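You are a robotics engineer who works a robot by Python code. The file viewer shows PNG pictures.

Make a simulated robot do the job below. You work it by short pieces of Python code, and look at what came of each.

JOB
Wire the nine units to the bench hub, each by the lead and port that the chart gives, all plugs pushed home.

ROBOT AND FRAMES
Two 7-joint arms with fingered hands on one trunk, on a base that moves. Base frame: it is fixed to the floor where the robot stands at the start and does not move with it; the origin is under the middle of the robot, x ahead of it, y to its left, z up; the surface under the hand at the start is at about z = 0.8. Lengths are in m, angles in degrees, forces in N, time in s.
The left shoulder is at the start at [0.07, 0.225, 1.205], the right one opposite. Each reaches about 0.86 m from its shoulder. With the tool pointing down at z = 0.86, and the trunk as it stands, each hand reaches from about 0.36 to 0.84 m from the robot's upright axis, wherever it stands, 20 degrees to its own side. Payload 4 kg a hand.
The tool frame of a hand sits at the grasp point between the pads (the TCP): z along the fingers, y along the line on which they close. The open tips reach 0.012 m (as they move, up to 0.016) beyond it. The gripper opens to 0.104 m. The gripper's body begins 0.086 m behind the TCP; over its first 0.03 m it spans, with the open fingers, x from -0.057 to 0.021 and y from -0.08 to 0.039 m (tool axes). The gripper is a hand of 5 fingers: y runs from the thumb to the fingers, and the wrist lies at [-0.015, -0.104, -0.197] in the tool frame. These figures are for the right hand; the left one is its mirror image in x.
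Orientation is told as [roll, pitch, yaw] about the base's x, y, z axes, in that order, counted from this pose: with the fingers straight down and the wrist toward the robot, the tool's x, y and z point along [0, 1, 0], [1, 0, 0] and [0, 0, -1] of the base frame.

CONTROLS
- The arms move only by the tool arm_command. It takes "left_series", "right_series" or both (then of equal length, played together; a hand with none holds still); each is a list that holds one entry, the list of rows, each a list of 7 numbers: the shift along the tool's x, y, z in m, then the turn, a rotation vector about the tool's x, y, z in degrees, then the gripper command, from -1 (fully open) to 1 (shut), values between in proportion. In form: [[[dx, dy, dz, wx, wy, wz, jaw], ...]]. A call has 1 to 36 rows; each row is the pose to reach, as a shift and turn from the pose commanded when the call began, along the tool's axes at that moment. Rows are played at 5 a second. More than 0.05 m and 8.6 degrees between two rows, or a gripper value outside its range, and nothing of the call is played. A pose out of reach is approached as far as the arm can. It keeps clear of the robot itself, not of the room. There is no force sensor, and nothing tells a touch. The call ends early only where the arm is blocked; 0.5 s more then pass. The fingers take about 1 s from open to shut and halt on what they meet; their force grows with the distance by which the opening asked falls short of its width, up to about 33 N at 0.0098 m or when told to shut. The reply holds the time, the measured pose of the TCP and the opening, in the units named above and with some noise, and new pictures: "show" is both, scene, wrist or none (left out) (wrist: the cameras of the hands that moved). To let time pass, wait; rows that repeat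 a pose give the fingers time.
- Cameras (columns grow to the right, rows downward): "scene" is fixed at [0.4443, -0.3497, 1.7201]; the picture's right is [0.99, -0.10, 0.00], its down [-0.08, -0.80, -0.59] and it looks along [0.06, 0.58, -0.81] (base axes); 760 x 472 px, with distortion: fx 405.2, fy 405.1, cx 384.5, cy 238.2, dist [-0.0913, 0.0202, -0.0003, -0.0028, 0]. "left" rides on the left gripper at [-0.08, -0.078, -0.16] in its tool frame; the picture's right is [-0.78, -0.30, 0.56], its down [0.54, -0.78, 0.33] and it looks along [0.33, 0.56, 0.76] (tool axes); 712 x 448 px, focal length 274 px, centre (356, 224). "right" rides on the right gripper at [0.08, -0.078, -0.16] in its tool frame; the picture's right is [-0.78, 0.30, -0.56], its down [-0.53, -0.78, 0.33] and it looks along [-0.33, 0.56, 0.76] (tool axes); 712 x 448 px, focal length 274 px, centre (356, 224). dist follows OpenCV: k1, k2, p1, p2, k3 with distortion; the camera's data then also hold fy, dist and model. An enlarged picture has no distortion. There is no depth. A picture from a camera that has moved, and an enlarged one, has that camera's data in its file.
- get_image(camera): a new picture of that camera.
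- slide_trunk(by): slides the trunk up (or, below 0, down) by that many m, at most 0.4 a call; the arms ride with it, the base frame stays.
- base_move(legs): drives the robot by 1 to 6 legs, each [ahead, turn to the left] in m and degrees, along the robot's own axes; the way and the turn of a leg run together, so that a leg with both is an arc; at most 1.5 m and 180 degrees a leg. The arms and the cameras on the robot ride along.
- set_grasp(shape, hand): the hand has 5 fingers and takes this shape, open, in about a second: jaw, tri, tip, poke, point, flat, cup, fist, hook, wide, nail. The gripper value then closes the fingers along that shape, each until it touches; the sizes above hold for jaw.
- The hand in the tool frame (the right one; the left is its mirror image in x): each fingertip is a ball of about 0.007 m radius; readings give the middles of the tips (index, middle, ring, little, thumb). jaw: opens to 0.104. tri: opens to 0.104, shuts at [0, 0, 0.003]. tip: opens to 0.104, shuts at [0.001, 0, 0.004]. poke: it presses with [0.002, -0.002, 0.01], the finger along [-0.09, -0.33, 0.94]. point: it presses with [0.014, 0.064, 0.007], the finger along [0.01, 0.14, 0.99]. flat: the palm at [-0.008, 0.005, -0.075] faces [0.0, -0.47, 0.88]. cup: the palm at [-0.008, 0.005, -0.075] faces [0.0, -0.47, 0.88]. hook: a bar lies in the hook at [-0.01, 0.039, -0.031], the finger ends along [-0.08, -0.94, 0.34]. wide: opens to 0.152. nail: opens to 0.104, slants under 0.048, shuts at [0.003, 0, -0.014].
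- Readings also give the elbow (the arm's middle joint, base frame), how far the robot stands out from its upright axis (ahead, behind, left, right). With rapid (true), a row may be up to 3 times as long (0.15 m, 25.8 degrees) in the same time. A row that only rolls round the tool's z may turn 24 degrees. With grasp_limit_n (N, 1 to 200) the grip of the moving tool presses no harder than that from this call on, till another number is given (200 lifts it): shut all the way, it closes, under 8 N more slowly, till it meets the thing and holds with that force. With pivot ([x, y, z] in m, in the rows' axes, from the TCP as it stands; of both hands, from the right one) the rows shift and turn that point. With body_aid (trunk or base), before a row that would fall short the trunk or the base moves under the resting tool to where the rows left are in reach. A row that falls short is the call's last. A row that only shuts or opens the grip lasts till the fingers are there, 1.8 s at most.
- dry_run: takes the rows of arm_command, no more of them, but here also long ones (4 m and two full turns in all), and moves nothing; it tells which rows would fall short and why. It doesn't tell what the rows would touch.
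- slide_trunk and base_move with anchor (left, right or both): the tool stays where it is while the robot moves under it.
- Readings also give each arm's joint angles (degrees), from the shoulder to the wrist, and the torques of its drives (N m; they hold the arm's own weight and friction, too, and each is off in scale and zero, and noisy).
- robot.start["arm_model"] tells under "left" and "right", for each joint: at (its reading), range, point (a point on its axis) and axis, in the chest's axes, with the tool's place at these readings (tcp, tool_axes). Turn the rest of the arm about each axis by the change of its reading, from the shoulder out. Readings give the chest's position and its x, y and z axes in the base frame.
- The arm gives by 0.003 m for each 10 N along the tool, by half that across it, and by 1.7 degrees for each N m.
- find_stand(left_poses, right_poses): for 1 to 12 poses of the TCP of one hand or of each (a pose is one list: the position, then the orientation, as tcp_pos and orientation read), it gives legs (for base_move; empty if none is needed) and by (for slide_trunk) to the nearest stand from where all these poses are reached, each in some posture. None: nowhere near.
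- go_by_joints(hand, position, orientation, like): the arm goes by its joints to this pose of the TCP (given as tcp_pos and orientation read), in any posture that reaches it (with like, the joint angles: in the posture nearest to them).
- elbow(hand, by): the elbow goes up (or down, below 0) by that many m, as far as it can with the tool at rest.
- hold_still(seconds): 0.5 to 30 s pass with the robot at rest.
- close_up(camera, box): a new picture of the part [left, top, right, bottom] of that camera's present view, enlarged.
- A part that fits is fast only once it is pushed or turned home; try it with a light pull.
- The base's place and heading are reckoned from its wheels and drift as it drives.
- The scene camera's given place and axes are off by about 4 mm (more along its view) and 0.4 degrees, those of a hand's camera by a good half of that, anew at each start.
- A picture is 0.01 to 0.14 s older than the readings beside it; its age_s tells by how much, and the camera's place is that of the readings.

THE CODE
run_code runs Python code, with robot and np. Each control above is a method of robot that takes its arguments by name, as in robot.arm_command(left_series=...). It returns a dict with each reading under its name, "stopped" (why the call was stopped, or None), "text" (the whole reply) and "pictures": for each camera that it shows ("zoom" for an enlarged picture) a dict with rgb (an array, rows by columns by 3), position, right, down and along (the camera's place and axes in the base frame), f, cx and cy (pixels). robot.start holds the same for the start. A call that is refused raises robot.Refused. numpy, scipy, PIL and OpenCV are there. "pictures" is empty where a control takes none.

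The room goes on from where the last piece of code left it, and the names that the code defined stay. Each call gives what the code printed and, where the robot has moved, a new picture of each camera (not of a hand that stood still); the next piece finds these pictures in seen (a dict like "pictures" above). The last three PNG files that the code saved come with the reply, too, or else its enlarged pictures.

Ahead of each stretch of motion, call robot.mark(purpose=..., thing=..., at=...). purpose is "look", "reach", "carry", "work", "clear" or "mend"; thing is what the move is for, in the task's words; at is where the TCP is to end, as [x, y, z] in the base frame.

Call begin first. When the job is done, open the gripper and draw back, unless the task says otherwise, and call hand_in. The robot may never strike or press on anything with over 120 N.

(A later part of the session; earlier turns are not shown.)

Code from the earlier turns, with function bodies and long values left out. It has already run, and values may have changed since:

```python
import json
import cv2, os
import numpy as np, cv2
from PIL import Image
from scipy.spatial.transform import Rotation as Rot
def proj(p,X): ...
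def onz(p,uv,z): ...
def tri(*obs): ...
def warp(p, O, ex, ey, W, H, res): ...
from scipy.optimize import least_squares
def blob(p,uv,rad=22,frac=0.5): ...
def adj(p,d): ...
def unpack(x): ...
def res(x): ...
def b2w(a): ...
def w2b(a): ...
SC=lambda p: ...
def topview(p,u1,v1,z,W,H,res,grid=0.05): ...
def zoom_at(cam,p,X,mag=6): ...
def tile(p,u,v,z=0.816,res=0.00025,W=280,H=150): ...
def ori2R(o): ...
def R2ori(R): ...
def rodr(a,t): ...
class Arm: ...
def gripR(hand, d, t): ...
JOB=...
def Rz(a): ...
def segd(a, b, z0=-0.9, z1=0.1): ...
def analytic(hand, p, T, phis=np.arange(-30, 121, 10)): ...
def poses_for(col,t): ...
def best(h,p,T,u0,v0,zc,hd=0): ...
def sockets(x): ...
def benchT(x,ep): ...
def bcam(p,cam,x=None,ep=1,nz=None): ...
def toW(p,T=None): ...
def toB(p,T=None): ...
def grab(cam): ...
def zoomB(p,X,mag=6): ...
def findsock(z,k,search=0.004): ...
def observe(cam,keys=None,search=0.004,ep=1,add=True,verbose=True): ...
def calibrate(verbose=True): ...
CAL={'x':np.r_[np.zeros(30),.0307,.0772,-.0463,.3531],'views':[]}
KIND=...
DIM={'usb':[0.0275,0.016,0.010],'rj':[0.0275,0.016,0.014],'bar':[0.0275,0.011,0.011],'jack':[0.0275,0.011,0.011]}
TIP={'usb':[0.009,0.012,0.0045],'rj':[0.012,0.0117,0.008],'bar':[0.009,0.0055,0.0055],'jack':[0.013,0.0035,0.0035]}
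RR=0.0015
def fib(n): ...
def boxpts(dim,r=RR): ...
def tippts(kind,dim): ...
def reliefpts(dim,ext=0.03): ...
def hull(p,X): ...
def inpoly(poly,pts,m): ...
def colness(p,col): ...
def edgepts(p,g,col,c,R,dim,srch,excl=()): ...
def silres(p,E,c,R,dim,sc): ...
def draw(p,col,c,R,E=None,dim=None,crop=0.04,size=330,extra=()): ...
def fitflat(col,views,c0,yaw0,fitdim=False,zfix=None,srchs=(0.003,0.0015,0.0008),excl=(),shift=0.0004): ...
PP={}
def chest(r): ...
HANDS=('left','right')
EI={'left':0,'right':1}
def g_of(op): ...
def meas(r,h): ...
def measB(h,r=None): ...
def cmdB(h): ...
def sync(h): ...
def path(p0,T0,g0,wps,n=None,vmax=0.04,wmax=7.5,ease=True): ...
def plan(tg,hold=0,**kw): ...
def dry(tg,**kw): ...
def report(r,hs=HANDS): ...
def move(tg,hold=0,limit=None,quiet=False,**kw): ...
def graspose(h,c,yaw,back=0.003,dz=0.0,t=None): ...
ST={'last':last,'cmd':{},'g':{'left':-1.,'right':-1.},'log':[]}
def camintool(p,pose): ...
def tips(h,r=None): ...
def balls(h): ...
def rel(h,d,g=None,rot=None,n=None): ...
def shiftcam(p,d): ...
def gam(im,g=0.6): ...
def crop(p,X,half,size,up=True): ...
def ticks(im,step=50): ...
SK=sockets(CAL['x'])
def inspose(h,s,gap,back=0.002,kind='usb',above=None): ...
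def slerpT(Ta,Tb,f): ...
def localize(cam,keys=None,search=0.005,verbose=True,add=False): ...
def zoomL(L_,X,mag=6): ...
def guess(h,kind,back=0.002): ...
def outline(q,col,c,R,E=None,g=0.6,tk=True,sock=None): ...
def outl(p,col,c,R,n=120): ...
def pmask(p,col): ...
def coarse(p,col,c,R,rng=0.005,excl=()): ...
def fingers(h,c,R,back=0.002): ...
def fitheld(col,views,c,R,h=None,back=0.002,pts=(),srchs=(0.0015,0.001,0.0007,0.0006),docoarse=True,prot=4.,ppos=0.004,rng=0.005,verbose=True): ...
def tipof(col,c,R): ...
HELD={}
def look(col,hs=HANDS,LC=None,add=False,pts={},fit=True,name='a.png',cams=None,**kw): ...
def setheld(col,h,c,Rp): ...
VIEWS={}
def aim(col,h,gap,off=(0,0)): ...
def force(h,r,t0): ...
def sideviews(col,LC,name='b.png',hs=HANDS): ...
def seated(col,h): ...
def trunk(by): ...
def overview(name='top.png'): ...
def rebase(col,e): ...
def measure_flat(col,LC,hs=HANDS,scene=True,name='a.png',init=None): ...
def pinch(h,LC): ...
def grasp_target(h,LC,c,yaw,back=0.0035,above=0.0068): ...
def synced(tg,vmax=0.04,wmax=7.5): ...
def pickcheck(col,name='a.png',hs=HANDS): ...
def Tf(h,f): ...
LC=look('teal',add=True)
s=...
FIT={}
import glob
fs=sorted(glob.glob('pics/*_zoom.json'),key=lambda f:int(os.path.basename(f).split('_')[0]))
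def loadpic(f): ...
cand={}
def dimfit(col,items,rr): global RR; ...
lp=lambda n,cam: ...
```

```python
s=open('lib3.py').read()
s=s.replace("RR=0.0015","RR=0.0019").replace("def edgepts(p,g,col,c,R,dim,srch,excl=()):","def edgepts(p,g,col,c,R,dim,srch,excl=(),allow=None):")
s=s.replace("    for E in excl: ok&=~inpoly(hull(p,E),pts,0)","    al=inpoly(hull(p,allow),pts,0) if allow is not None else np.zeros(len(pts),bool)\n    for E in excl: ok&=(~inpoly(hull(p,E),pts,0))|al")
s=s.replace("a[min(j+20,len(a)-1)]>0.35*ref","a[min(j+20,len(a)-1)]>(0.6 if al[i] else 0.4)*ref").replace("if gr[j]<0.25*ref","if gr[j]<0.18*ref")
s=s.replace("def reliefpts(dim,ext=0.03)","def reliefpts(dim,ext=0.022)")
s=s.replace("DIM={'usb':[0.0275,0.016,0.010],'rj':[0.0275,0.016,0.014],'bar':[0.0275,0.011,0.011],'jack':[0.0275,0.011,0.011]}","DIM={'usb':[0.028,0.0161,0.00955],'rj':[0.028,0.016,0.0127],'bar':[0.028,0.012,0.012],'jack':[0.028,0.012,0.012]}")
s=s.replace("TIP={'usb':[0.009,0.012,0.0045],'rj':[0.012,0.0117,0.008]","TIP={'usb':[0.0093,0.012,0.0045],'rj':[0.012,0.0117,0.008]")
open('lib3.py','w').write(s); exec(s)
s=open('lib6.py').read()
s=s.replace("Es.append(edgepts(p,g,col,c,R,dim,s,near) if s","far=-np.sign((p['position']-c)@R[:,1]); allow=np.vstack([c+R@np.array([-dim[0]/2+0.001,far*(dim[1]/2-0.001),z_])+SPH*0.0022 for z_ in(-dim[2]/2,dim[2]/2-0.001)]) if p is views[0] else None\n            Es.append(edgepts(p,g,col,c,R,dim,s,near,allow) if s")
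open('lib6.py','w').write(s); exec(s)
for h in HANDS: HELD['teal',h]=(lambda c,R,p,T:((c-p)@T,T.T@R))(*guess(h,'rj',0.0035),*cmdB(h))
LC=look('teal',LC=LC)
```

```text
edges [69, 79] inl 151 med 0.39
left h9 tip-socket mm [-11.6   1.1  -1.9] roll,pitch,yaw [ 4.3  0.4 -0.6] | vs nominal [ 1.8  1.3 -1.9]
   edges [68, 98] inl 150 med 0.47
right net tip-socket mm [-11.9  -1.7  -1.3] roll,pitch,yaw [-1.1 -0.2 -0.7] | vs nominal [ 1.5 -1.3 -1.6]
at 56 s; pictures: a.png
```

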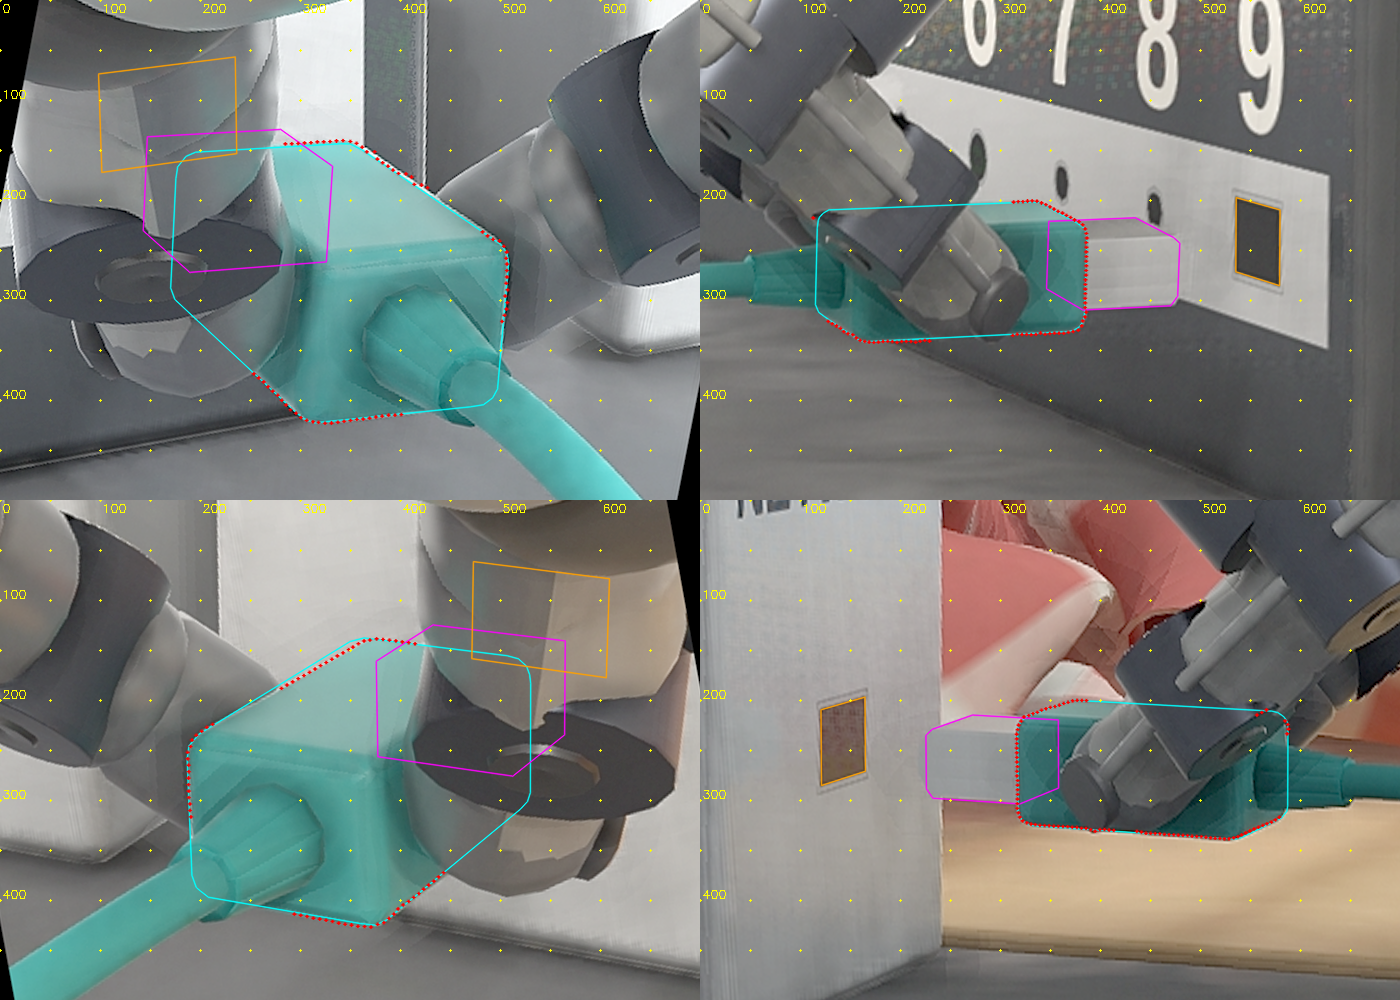

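```python
def tweak(col,h,drpy):
    ct,Rt=HELD[col,h]; HELD[col,h]=(ct,Rt@Rot.from_euler('xyz',drpy,degrees=True).as_matrix())
tweak('teal','left',[-0.8,0,0])
robot.mark(purpose='work',thing='teal plugs into hub port 9 and NETWORK',at=list(toW(aim('teal','right',-0.012)[0])))
r=move({h:[(*aim('teal',h,0.0025),None)] for h in HANDS},vmax=0.005,hold=2)
LC=look('teal',add=True)
```

```text
left at [0.8025 0.0314 0.84  ] err mm [ 1.1  2.2 -0.9] deg [-0.04  0.08 -0.15] open 0.0089 idx [-0.002   0.011   0.0041] thb [-0.0004 -0.0136  0.0034] q [ 52  14 -70  75  42 -32 -42]
right at [ 0.8012 -0.3594  0.8408] err mm [-0.6 -0.5  0.2] deg [-0.14 -0.09 -0.07] open 0.0073 idx [0.0008 0.0114 0.0051] thb [ 0.0015 -0.014   0.0034] q [  52   52  -58   42  132  -61 -144]
t 57.0 chest z 1.2033 stopped None
left h6(-1.4,0.9) h7(-1.2,0.9) h8(-1.0,0.9) fan(0.1,1.1) buz(0.5,1.1) mic(0.9,1.2) 
   corr mm [ 0.8  0.3 -1.5] deg [ 0.    0.08 -0.01] rms 0.1
right h7(-2.8,-1.0) lamp(-1.8,-1.1) fan(-1.3,-1.1) buz(-1.0,-1.2) temp(-5.9,-1.2) 
   corr mm [ 0.8 -0.1 -0.1] deg [ 0.08  0.1  -0.05] rms 0.34
   edges [69, 90] inl 159 med 0.5
left h9 tip-socket mm [-2.5 -0.6 -0.7] roll,pitch,yaw [ 0.9 -0.4 -0.7] | vs nominal [ 1.8  1.  -2.8]
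   edges [65, 96] inl 164 med 0.4
right net tip-socket mm [-3.8  0.2  0. ] roll,pitch,yaw [-1.  -0.1 -1.1] | vs nominal [ 0.2 -0.5 -1.7]
at 57 s; pictures: scene, right, left, a.png
```

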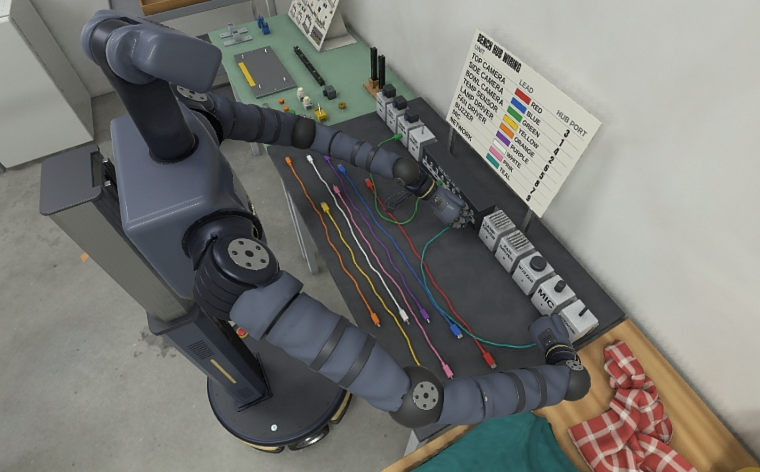

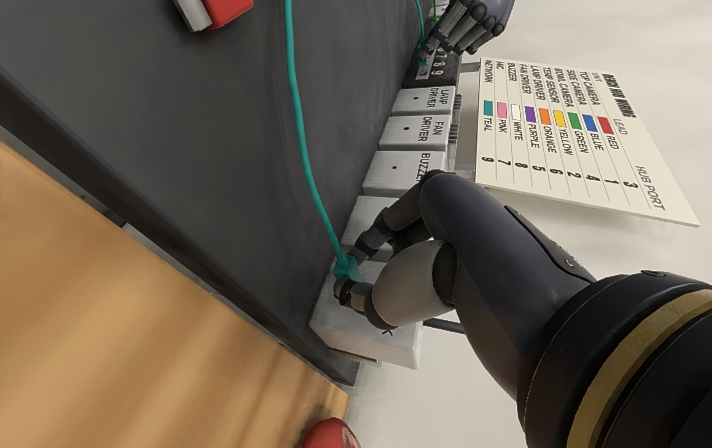

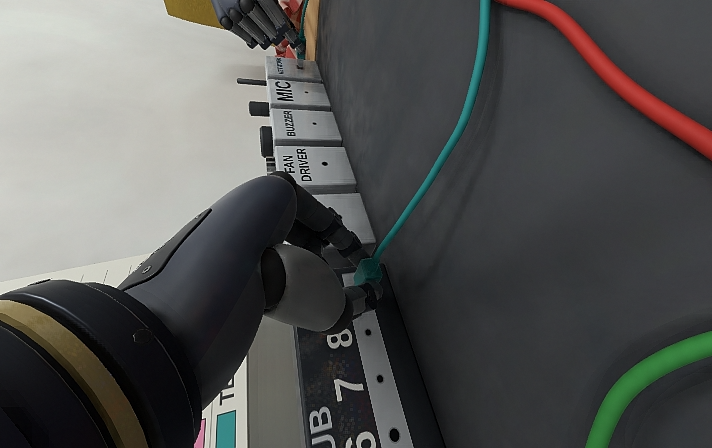

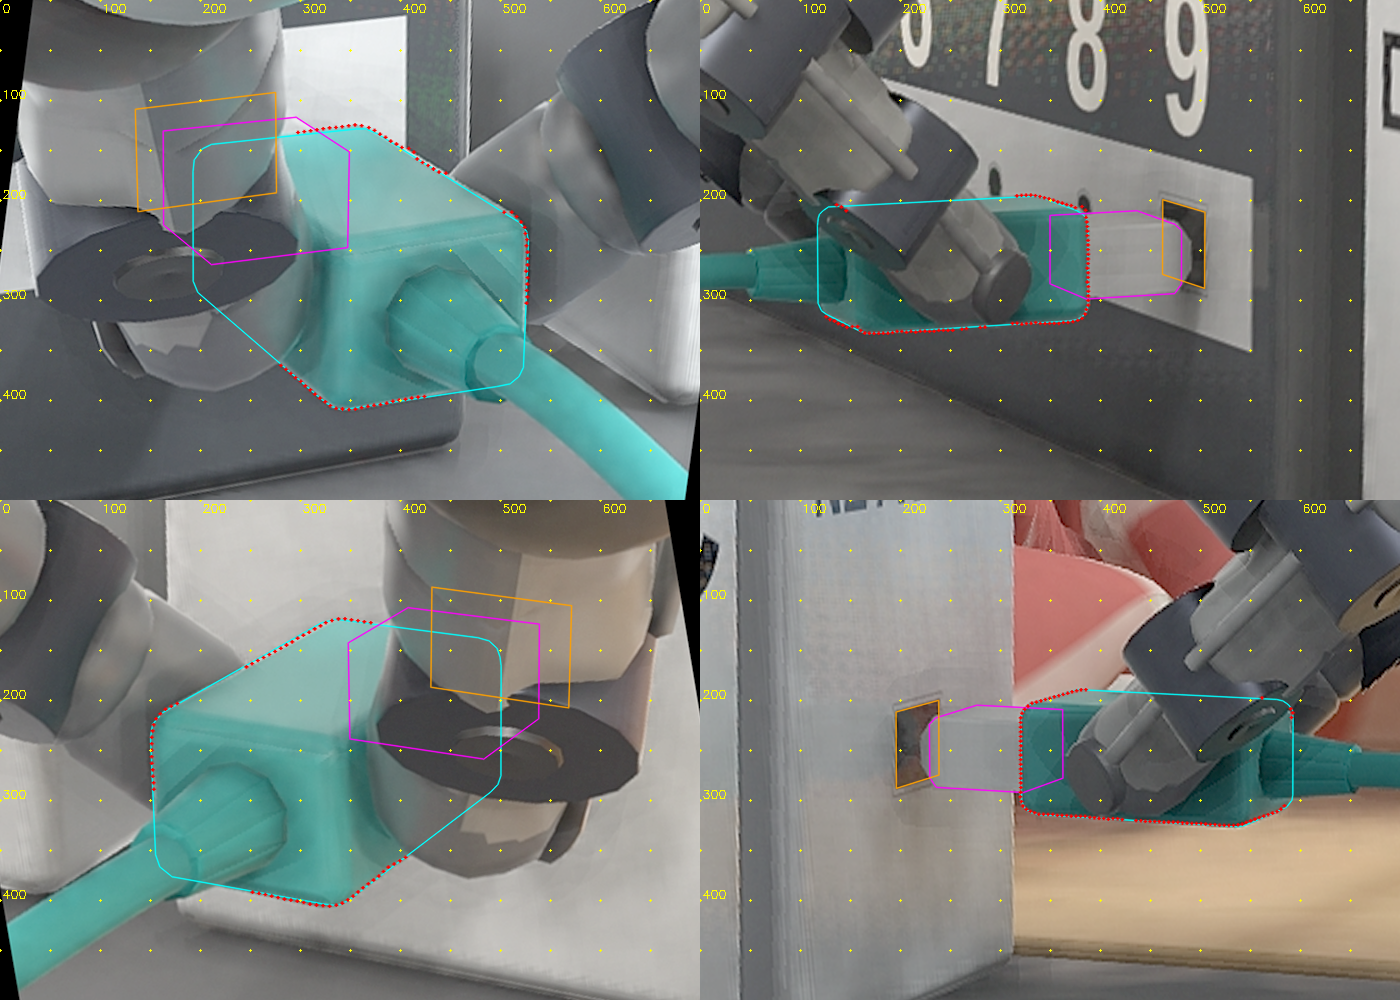

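```python
TIP['rj'][0]=0.0132
tq0={h:np.array(ST['last'][h+'_joint torques']) for h in HANDS}
r=move({h:[(*aim('teal',h,0.0005),None,1),(*aim('teal',h,-0.008),None)] for h in HANDS},vmax=0.0025)
r=move({h:[(*aim('teal',h,-0.0132-0.008,(0,-0.003)),None)] for h in HANDS},vmax=0.0025,limit=200,hold=1)
for h in HANDS: print(h,'push N',force(h,r,tq0[h]).round(1))
print('chest',toB(chest(r)[0]))
for h in HANDS: seated('teal',h)
LC=look('teal'); sideviews('teal',LC)
```

```text
left at [0.8086 0.0292 0.8419] err mm [-2.1 -0.3  0.1] deg [ 0.06  0.09 -0.01] open 0.0086 idx [-0.0044  0.0119  0.0054] thb [-0.0025 -0.0131  0.0029] q [ 52  13 -70  73  43 -32 -42]
right at [ 0.8113 -0.36    0.8398] err mm [-1.1 -0.1 -0.9] deg [ 0.07 -0.07 -0.11] open 0.0068 idx [0.0008 0.0114 0.0051] thb [ 0.001  -0.0129  0.0027] q [  56   48  -57   32  131  -66 -147]
t 58.7 chest z 1.2046 stopped None
left at [0.8135 0.0269 0.8411] err mm [-10.5  -2.6   2.3] deg [ 0.16  0.29 -0.33] open 0.0088 idx [-0.0001  0.0144  0.0045] thb [-0.0047 -0.0084  0.0015] q [ 54  12 -71  70  47 -30 -44]
right at [ 0.8158 -0.3616  0.8411] err mm [-9.8 -1.7  3.4] deg [0.06 0.23 0.1 ] open 0.0081 idx [0.0016 0.0142 0.0055] thb [ 0.0033 -0.0087  0.0018] q [  59   43  -58   22  130  -70 -151]
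t 60.4 chest z 1.204 stopped None
left push N [15.4 -1.3 -0.9]
right push N [30.   1.3 -4.1]
chest [0.1537 0.1092 1.2079]
left h6(-0.1,-0.3) h7(-0.2,-0.3) h8(-0.2,-0.3) lamp(-0.2,-0.2) fan(-0.0,-0.2) buz(0.2,-0.1) mic(0.6,-0.1) 
   corr mm [-0.1  0.5 -0.1] deg [ 0.08 -0.02  0.05] rms 0.17
right lamp(2.2,-0.6) fan(1.6,-0.5) buz(1.0,-0.4) mic(0.7,-0.3) 
   corr mm [0.1 0.1 0.2] deg [-0.08  0.02  0.04] rms 0.13
   edges [32, 21] inl 38 med 0.69
left h9 tip-socket mm [10.9 -7.5  1.1] roll,pitch,yaw [  2.2   0.2 -20. ] | vs nominal [-6.9  2.8  1.3]
   edges [58, 97] inl 151 med 0.72
right net tip-socket mm [ 9.5  1.1 -0. ] roll,pitch,yaw [-1.2 -1.4 -2.3] | vs nominal [-11.5   1.7   0.6]
at 60 s; pictures: scene, right, left, a.png, b.png
```

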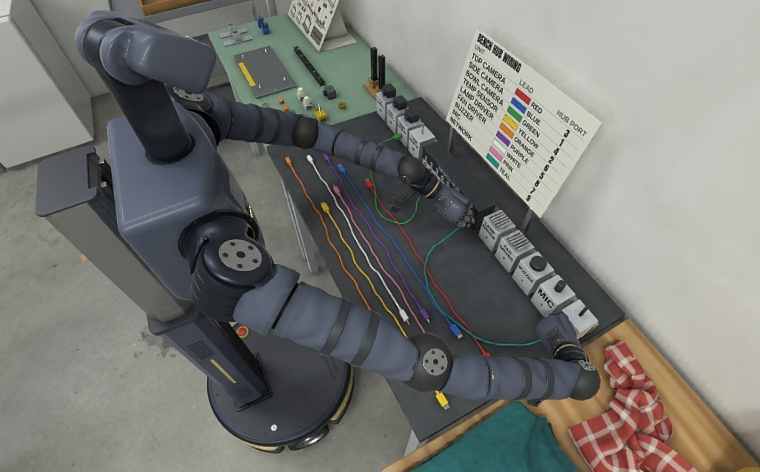

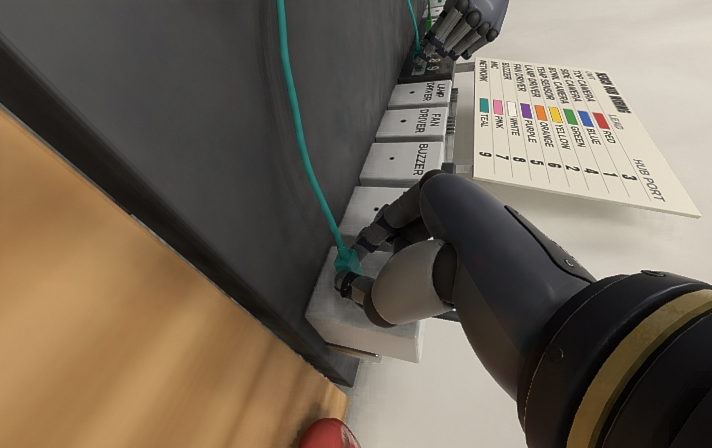

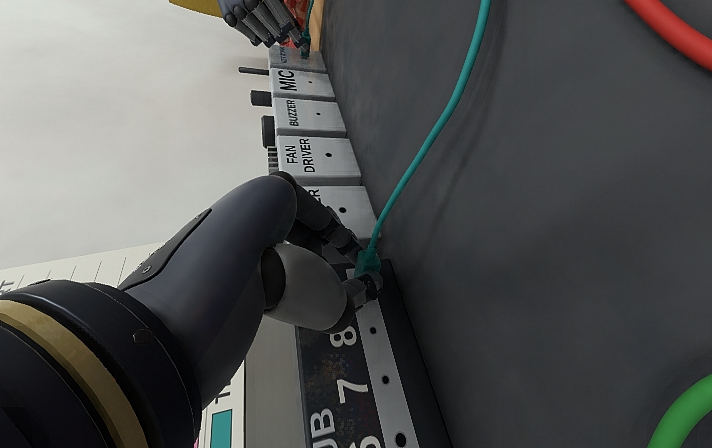

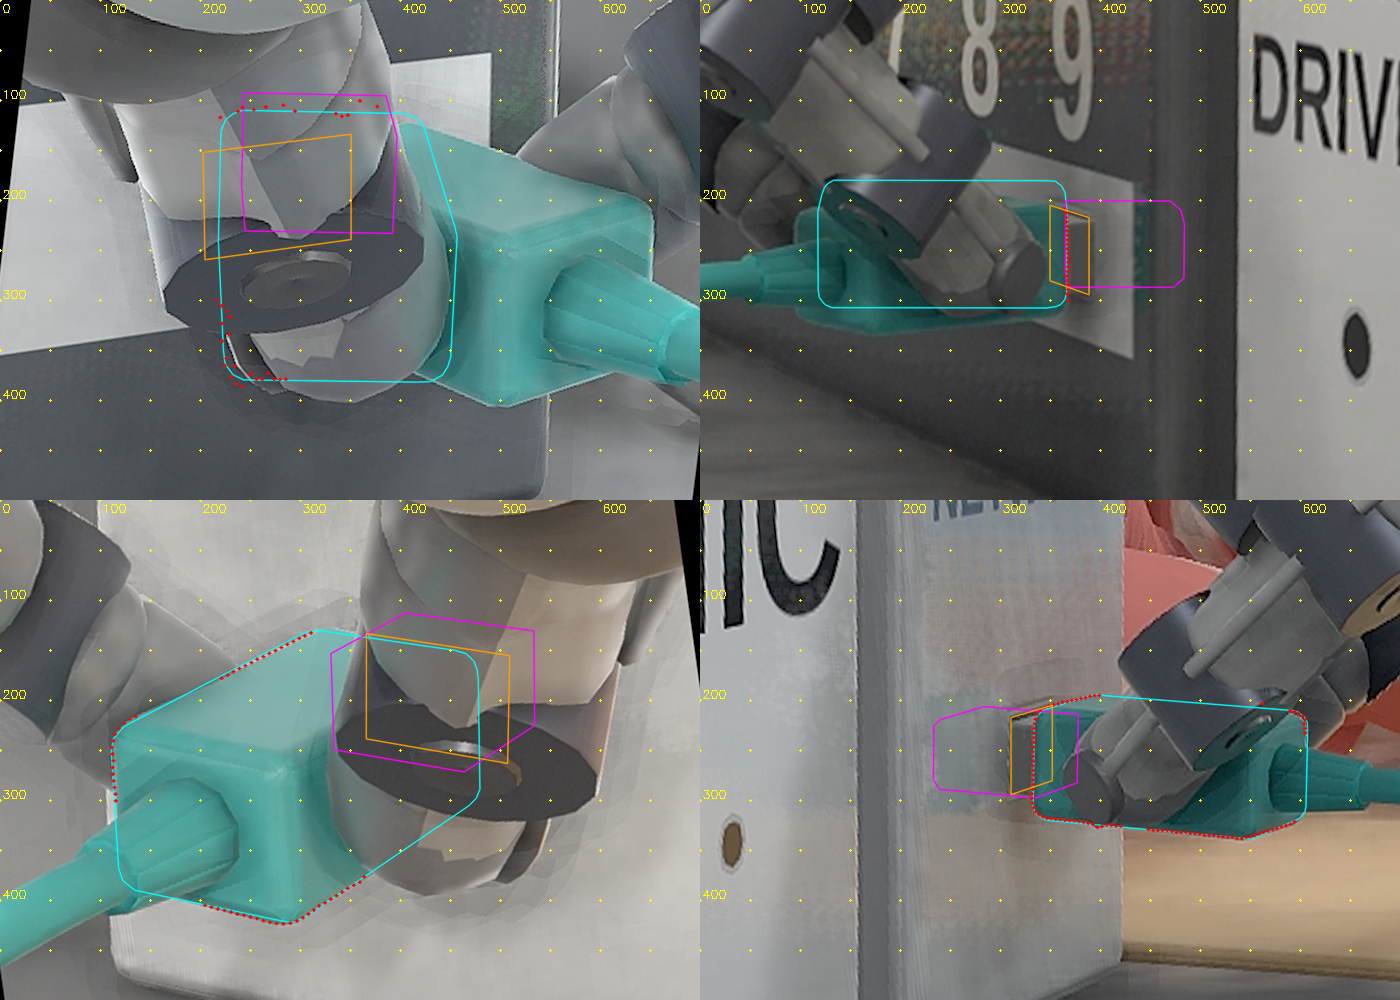

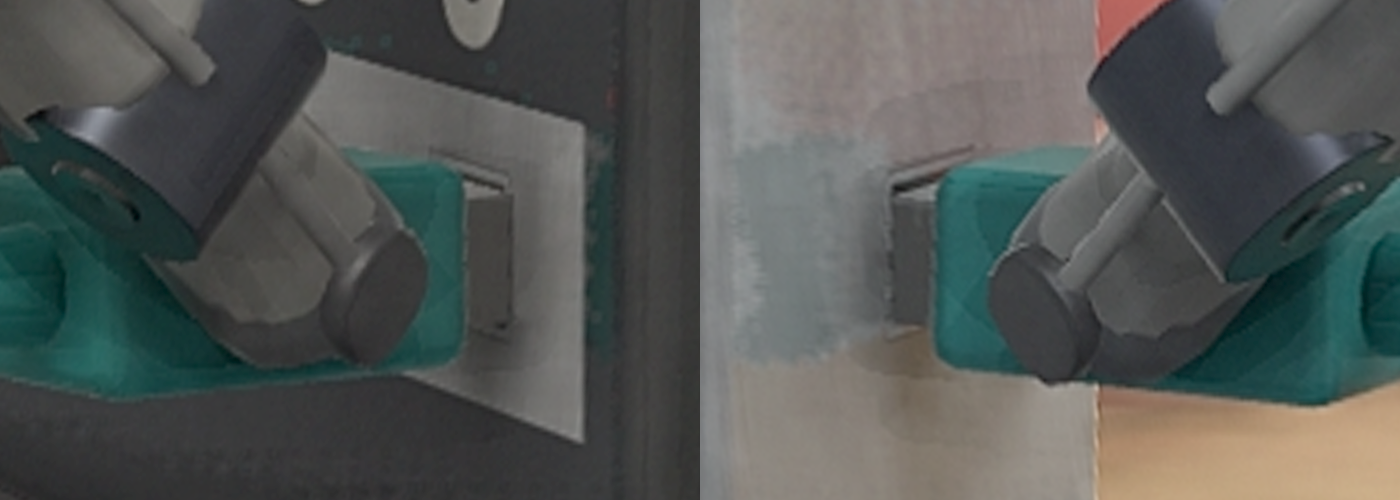

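```python
for h,yaw in(('left',9),('right',-3)):
    R_=Rz(yaw); c=SK[JOB['teal'][EI[h]]]*0+sockets(CAL['x'])[JOB['teal'][EI[h]]]+R_@np.array([-0.0175,0,0]); p,T=cmdB(h); HELD['teal',h]=((c-p)@T,T.T@R_)
LC=look('teal',LC=LC,prot=6)
```

```text
edges [61, 98] inl 145 med 0.67
left h9 tip-socket mm [ 7.5 -1.   0.3] roll,pitch,yaw [ 1.4 -0.4 11.5] | vs nominal [-11.4  -5.4   0.3]
   edges [55, 98] inl 155 med 0.46
right net tip-socket mm [9.5 0.1 0.1] roll,pitch,yaw [-1.2 -1.6 -3.9] | vs nominal [-11.5   1.5   0.6]
at 60 s; pictures: a.png
```

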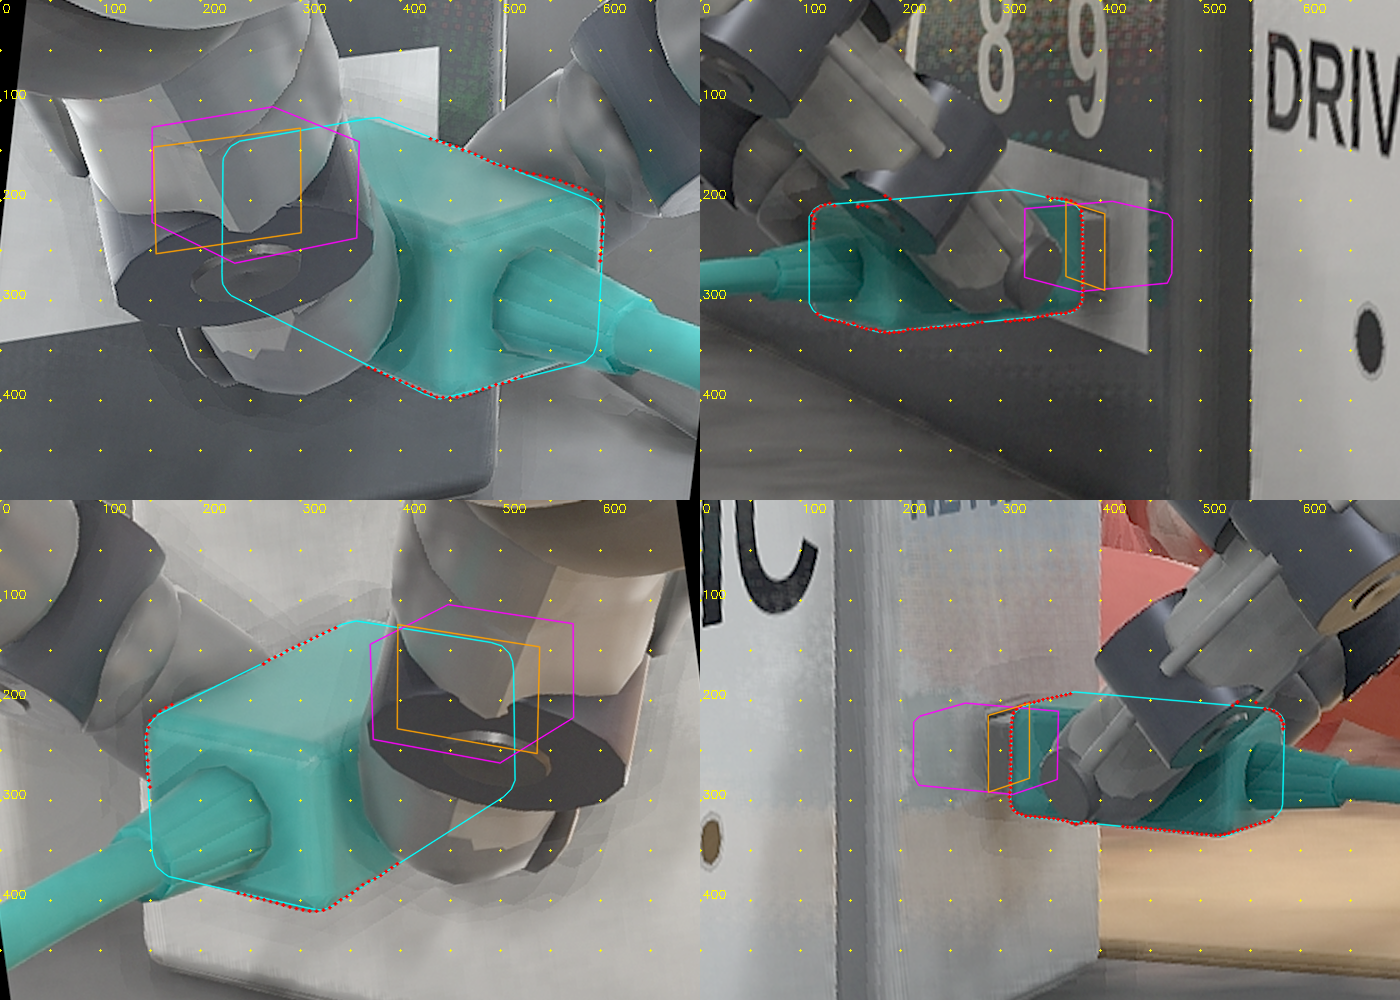

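```python
robot.mark(purpose='mend',thing='skewed teal plug in hub port 9',at=list(toW(cmdB('left')[0]+[-0.007,0.001,0.002])))
r=move({'left':[rel('left',[-0.007,0.0012,0.0024])],'right':[rel('right',[-0.005,0.0004,0.0021])]},vmax=0.003,limit=22,hold=2)
print('chest',toB(chest(r)[0]))
for h,yaw in(('left',3),('right',-1)):
    R_=Rz(yaw); c=sockets(CAL['x'])[JOB['teal'][EI[h]]]+R_@np.array([-0.0185,0,0]); p,T=cmdB(h); HELD['teal',h]=((c-p)@T,T.T@R_)
LC=look('teal',prot=6)
```

```text
left at [0.8125 0.029  0.8414] err mm [-4.5 -1.7  0.2] deg [0.06 0.29 0.07] open 0.0079 idx [-0.0012  0.0116  0.0056] thb [-0.0011 -0.0123  0.0016] q [ 53  13 -70  72  45 -31 -43]
right at [ 0.8141 -0.3607  0.8402] err mm [-6.5 -1.3  0.4] deg [0.06 0.23 0.1 ] open 0.0066 idx [0.0011 0.0134 0.0049] thb [ 0.0028 -0.011   0.0025] q [  58   45  -57   27  130  -68 -149]
t 61.7 chest z 1.2053 stopped None
chest [0.1568 0.1091 1.2092]
left h6(-0.4,-0.4) h7(-0.4,-0.4) h8(-0.3,-0.4) lamp(0.0,-0.4) fan(0.4,-0.3) buz(1.0,-0.3) mic(1.6,-0.3) 
   corr mm [-0.2  0.5 -0.7] deg [ 0.1  -0.04  0.04] rms 0.16
right h1(3.5,-1.8) lamp(1.2,-1.5) fan(0.8,-1.5) buz(0.4,-1.5) mic(0.1,-1.4) temp(4.0,-2.0) 
   corr mm [ 0.9 -0.1  0.2] deg [-0.06  0.08 -0.01] rms 0.21
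   edges [64, 98] inl 161 med 0.45
left h9 tip-socket mm [ 8.2 -0.4  0.2] roll,pitch,yaw [1.3 1.8 3.5] | vs nominal [-4.1 -2.2 -1.1]
   edges [58, 98] inl 156 med 0.75
right net tip-socket mm [ 9.5  0.4 -0.1] roll,pitch,yaw [-1.1 -1.4 -3.1] | vs nominal [-6.5  1.  -1.5]
at 62 s; pictures: scene, a.png
```

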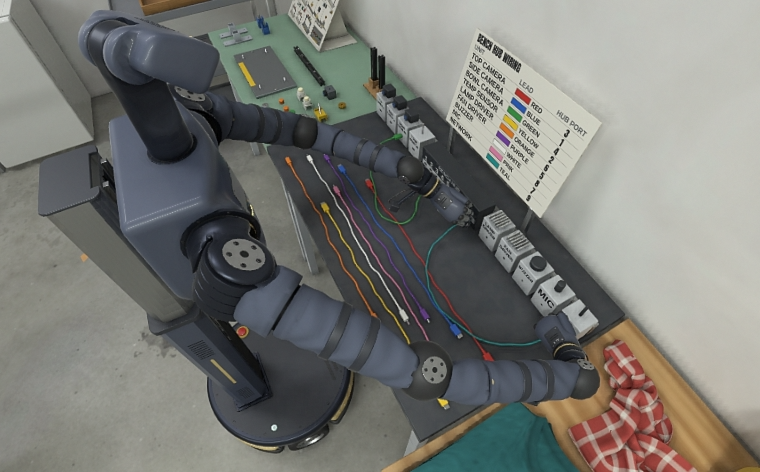

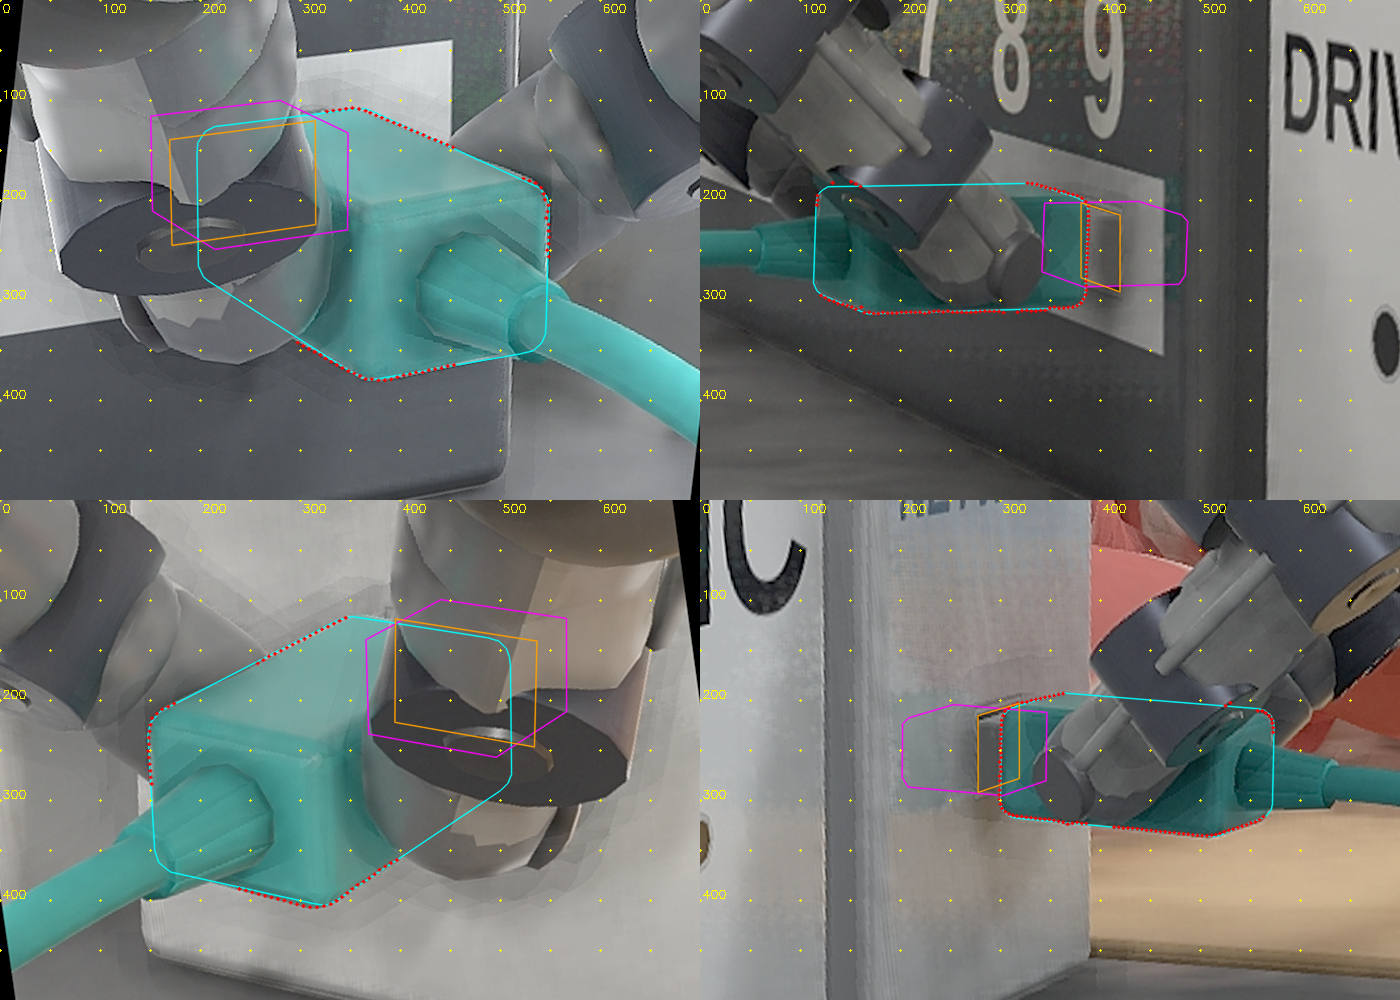

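```python
def depthlook(col,d=0.002,hs=HANDS,**kw):
    for h in hs:
        k=KIND[col]; c=sockets(CAL['x'])[JOB[col][EI[h]]]-[DIM[k][0]/2+d,0,0]; p,T=cmdB(h); HELD[col,h]=((c-p)@T,T.T.copy())
    LC=look(col,hs=hs,**kw); return LC
robot.mark(purpose='work',thing='teal plugs into hub port 9 and NETWORK',at=list(toW(cmdB('right')[0]+[0.006,0,0])))
r=move({'left':[rel('left',[0.001,0.002,-0.0006],n=1.5),rel('left',[0.009,0.0035,-0.0028])],'right':[rel('right',[0.0005,-0.001,0.0003],n=1.5),rel('right',[0.007,-0.002,-0.0012],n=4)]},vmax=0.002,hold=1)
for h in HANDS: print(h,'push N',force(h,r,tq0[h]).round(1))
print('chest',toB(chest(r)[0]))
LC=depthlook('teal',prot=6); sideviews('teal',LC)
```

```text
left at [0.8181 0.0316 0.8409] err mm [-7.9 -2.6  2.5] deg [-0.04  0.19 -0.22] open 0.0083 idx [-0.0008  0.0123  0.004 ] thb [ 0.     -0.0121  0.0014] q [ 54  13 -71  70  48 -30 -45]
right at [ 0.819  -0.363   0.8413] err mm [-8.6 -1.5  2.7] deg [0.06 0.23 0.4 ] open 0.0069 idx [0.0011 0.0134 0.0049] thb [ 0.0028 -0.011   0.0025] q [  61   41  -57   18  129  -72 -152]
t 63.5 chest z 1.2038 stopped None
left push N [9.2 3.1 1.2]
right push N [24.6 -0.5 -3.7]
chest [0.1553 0.1076 1.2077]
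left h6(-0.1,0.7) h7(-0.1,0.6) h8(-0.1,0.6) lamp(0.3,0.7) fan(0.7,0.7) buz(1.3,0.7) mic(1.9,0.6) 
   corr mm [ 0.5  0.3 -0.3] deg [ 0.12  0.01 -0.02] rms 0.2
right h1(-1.7,-1.2) lamp(-1.8,-0.7) fan(-1.4,-0.6) buz(-1.3,-0.5) mic(-1.1,-0.4) temp(-1.7,-1.5) 
   corr mm [ 0.3 -0.8 -0.2] deg [-0.01  0.06  0.06] rms 0.24
   edges [68, 94] inl 164 med 0.32
left h9 tip-socket mm [13.3  0.5  0.2] roll,pitch,yaw [ 1.8 -0.4  0.7] | vs nominal [-8.1 -3.5  0.6]
   edges [60, 98] inl 161 med 0.49
right net tip-socket mm [13.2  0.4  0.1] roll,pitch,yaw [-0.8 -0.9 -0.8] | vs nominal [-9.8  1.9  0.1]
at 64 s; pictures: scene, right, left, a.png, b.png
```

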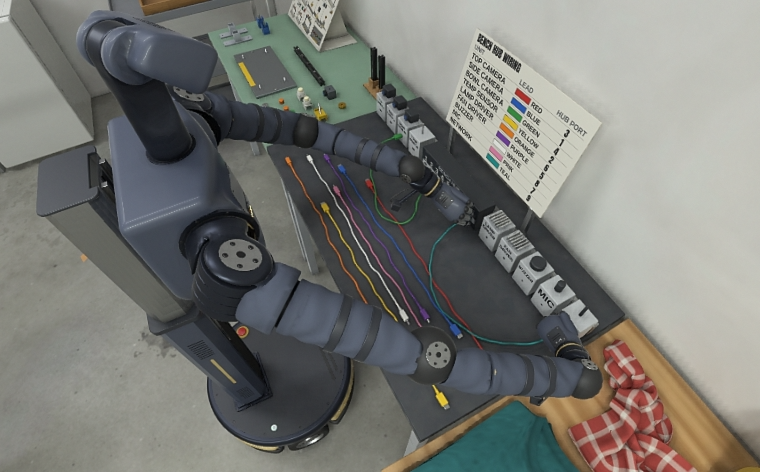

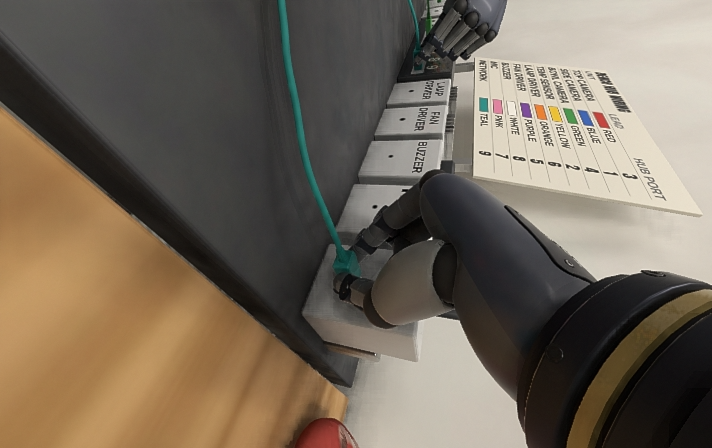

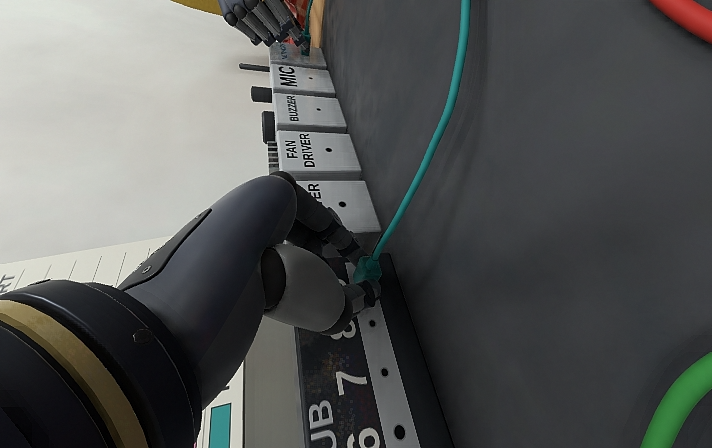

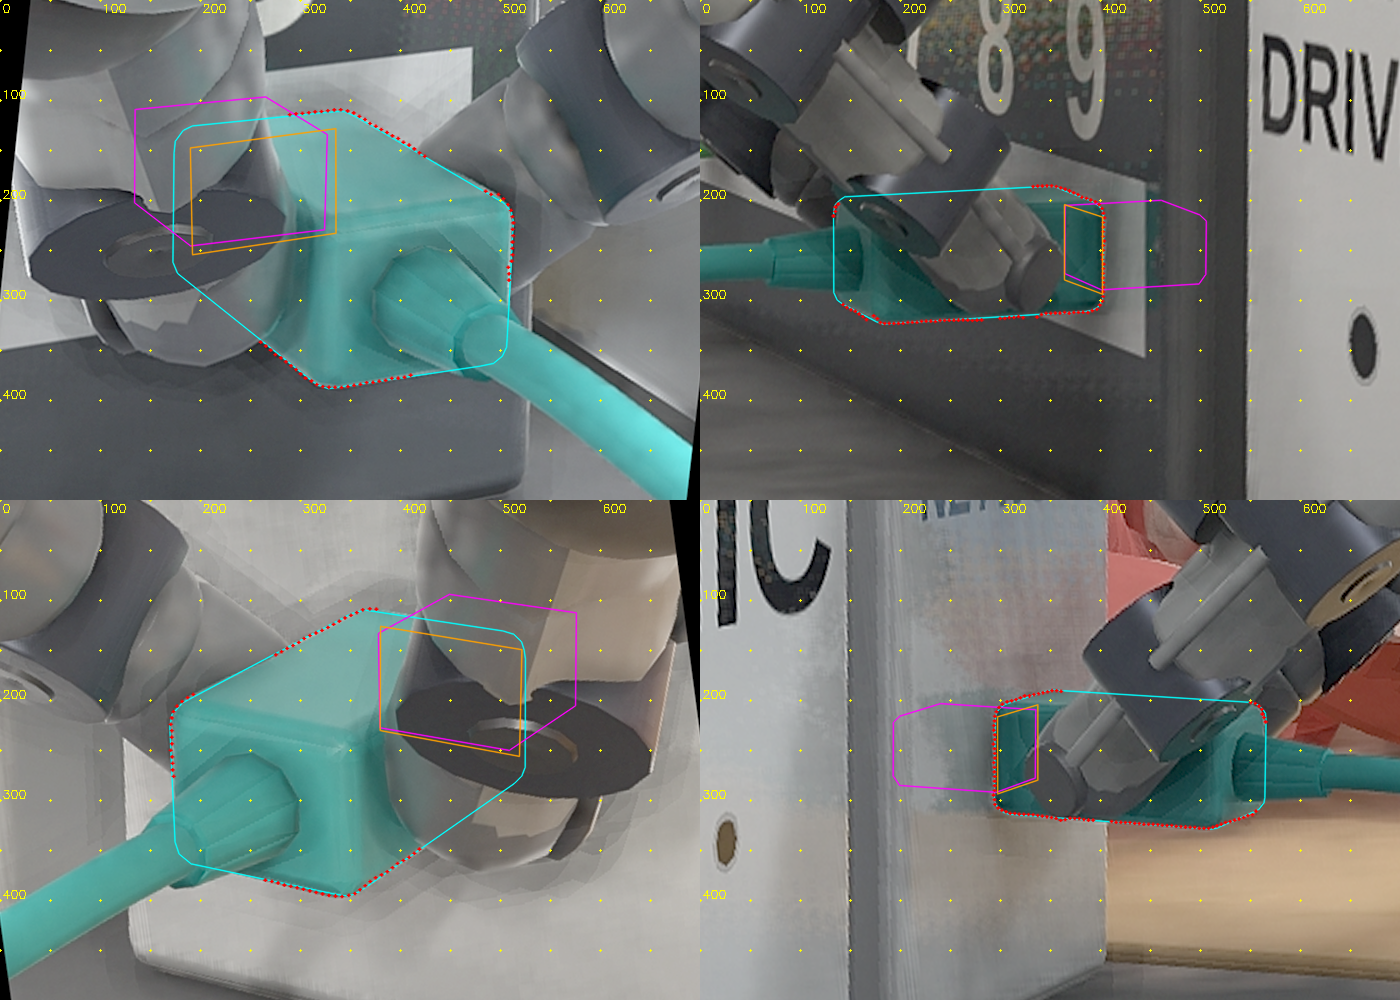

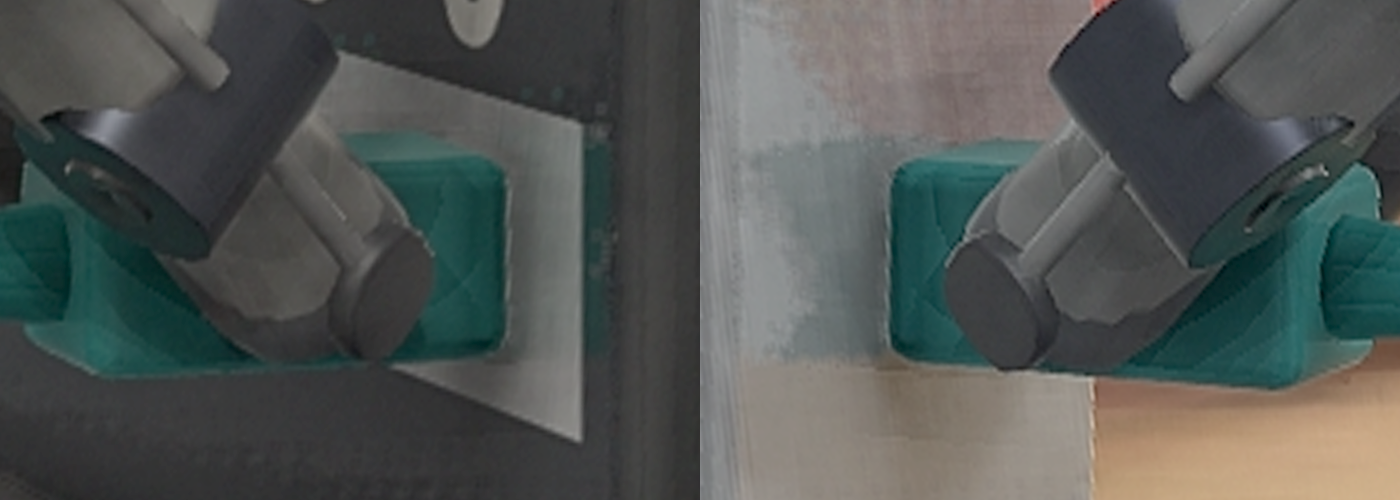

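```python
def pull(col,hs=HANDS,amount=0.004,**kw):
    global NEUT
    NEUT={h:(measB(h)[0]+[-0.0016,0,0],cmdB(h)[1]) for h in hs}
    robot.mark(purpose='work',thing='light pull on the %s plugs'%col,at=list(toW(NEUT[hs[-1]][0])))
    r=move({h:[(NEUT[h][0],NEUT[h][1],None),(NEUT[h][0]+[0.0016-amount,0,0.0005],NEUT[h][1],None,1.5)] for h in hs},vmax=0.004,hold=1)
    LC=depthlook(col,0.0003,hs=hs,add=True,**kw); sideviews(col,LC,hs=hs); return LC
LC=pull('teal')
```

```text
left at [0.8155 0.0308 0.8397] err mm [ 1.4 -0.8 -1.7] deg [0.06 0.09 0.19] open 0.0082 idx [-0.0013  0.0106  0.0045] thb [ 0.0005 -0.0131  0.0035] q [ 53  13 -70  72  44 -31 -43]
right at [ 0.8173 -0.361   0.842 ] err mm [2.3 2.  0.2] deg [-0.03  0.02  0.1 ] open 0.0066 idx [0.0001 0.0139 0.0049] thb [ 0.0012 -0.0114  0.0021] q [  57   46  -56   28  130  -68 -148]
t 65.0 chest z 1.203 stopped None
left h6(-1.4,0.1) h7(-1.3,0.1) h8(-1.2,0.1) lamp(-0.7,0.3) fan(-0.4,0.4) buz(-0.2,0.5) mic(0.1,0.5) 
   corr mm [ 0.2  0.6 -1.4] deg [-0.02  0.05  0.04] rms 0.1
right h1(1.8,-2.3) lamp(-0.4,-2.0) fan(-0.9,-1.9) buz(-1.2,-1.9) mic(-1.5,-1.8) temp(2.4,-2.7) 
   corr mm [ 1.6 -1.2  0.5] deg [-0.07  0.09  0.  ] rms 0.43
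   edges [70, 86] inl 158 med 0.39
left h9 tip-socket mm [13.3  0.7  0.3] roll,pitch,yaw [ 2.7 -0.5 -0.2] | vs nominal [ 3.8 -0.3 -2.3]
   edges [62, 97] inl 154 med 0.37
right net tip-socket mm [13.2  0.3  0.2] roll,pitch,yaw [-0.4 -0.3 -0.2] | vs nominal [ 2.8  3.1 -2.7]
at 65 s; pictures: scene, a.png, b.png
```

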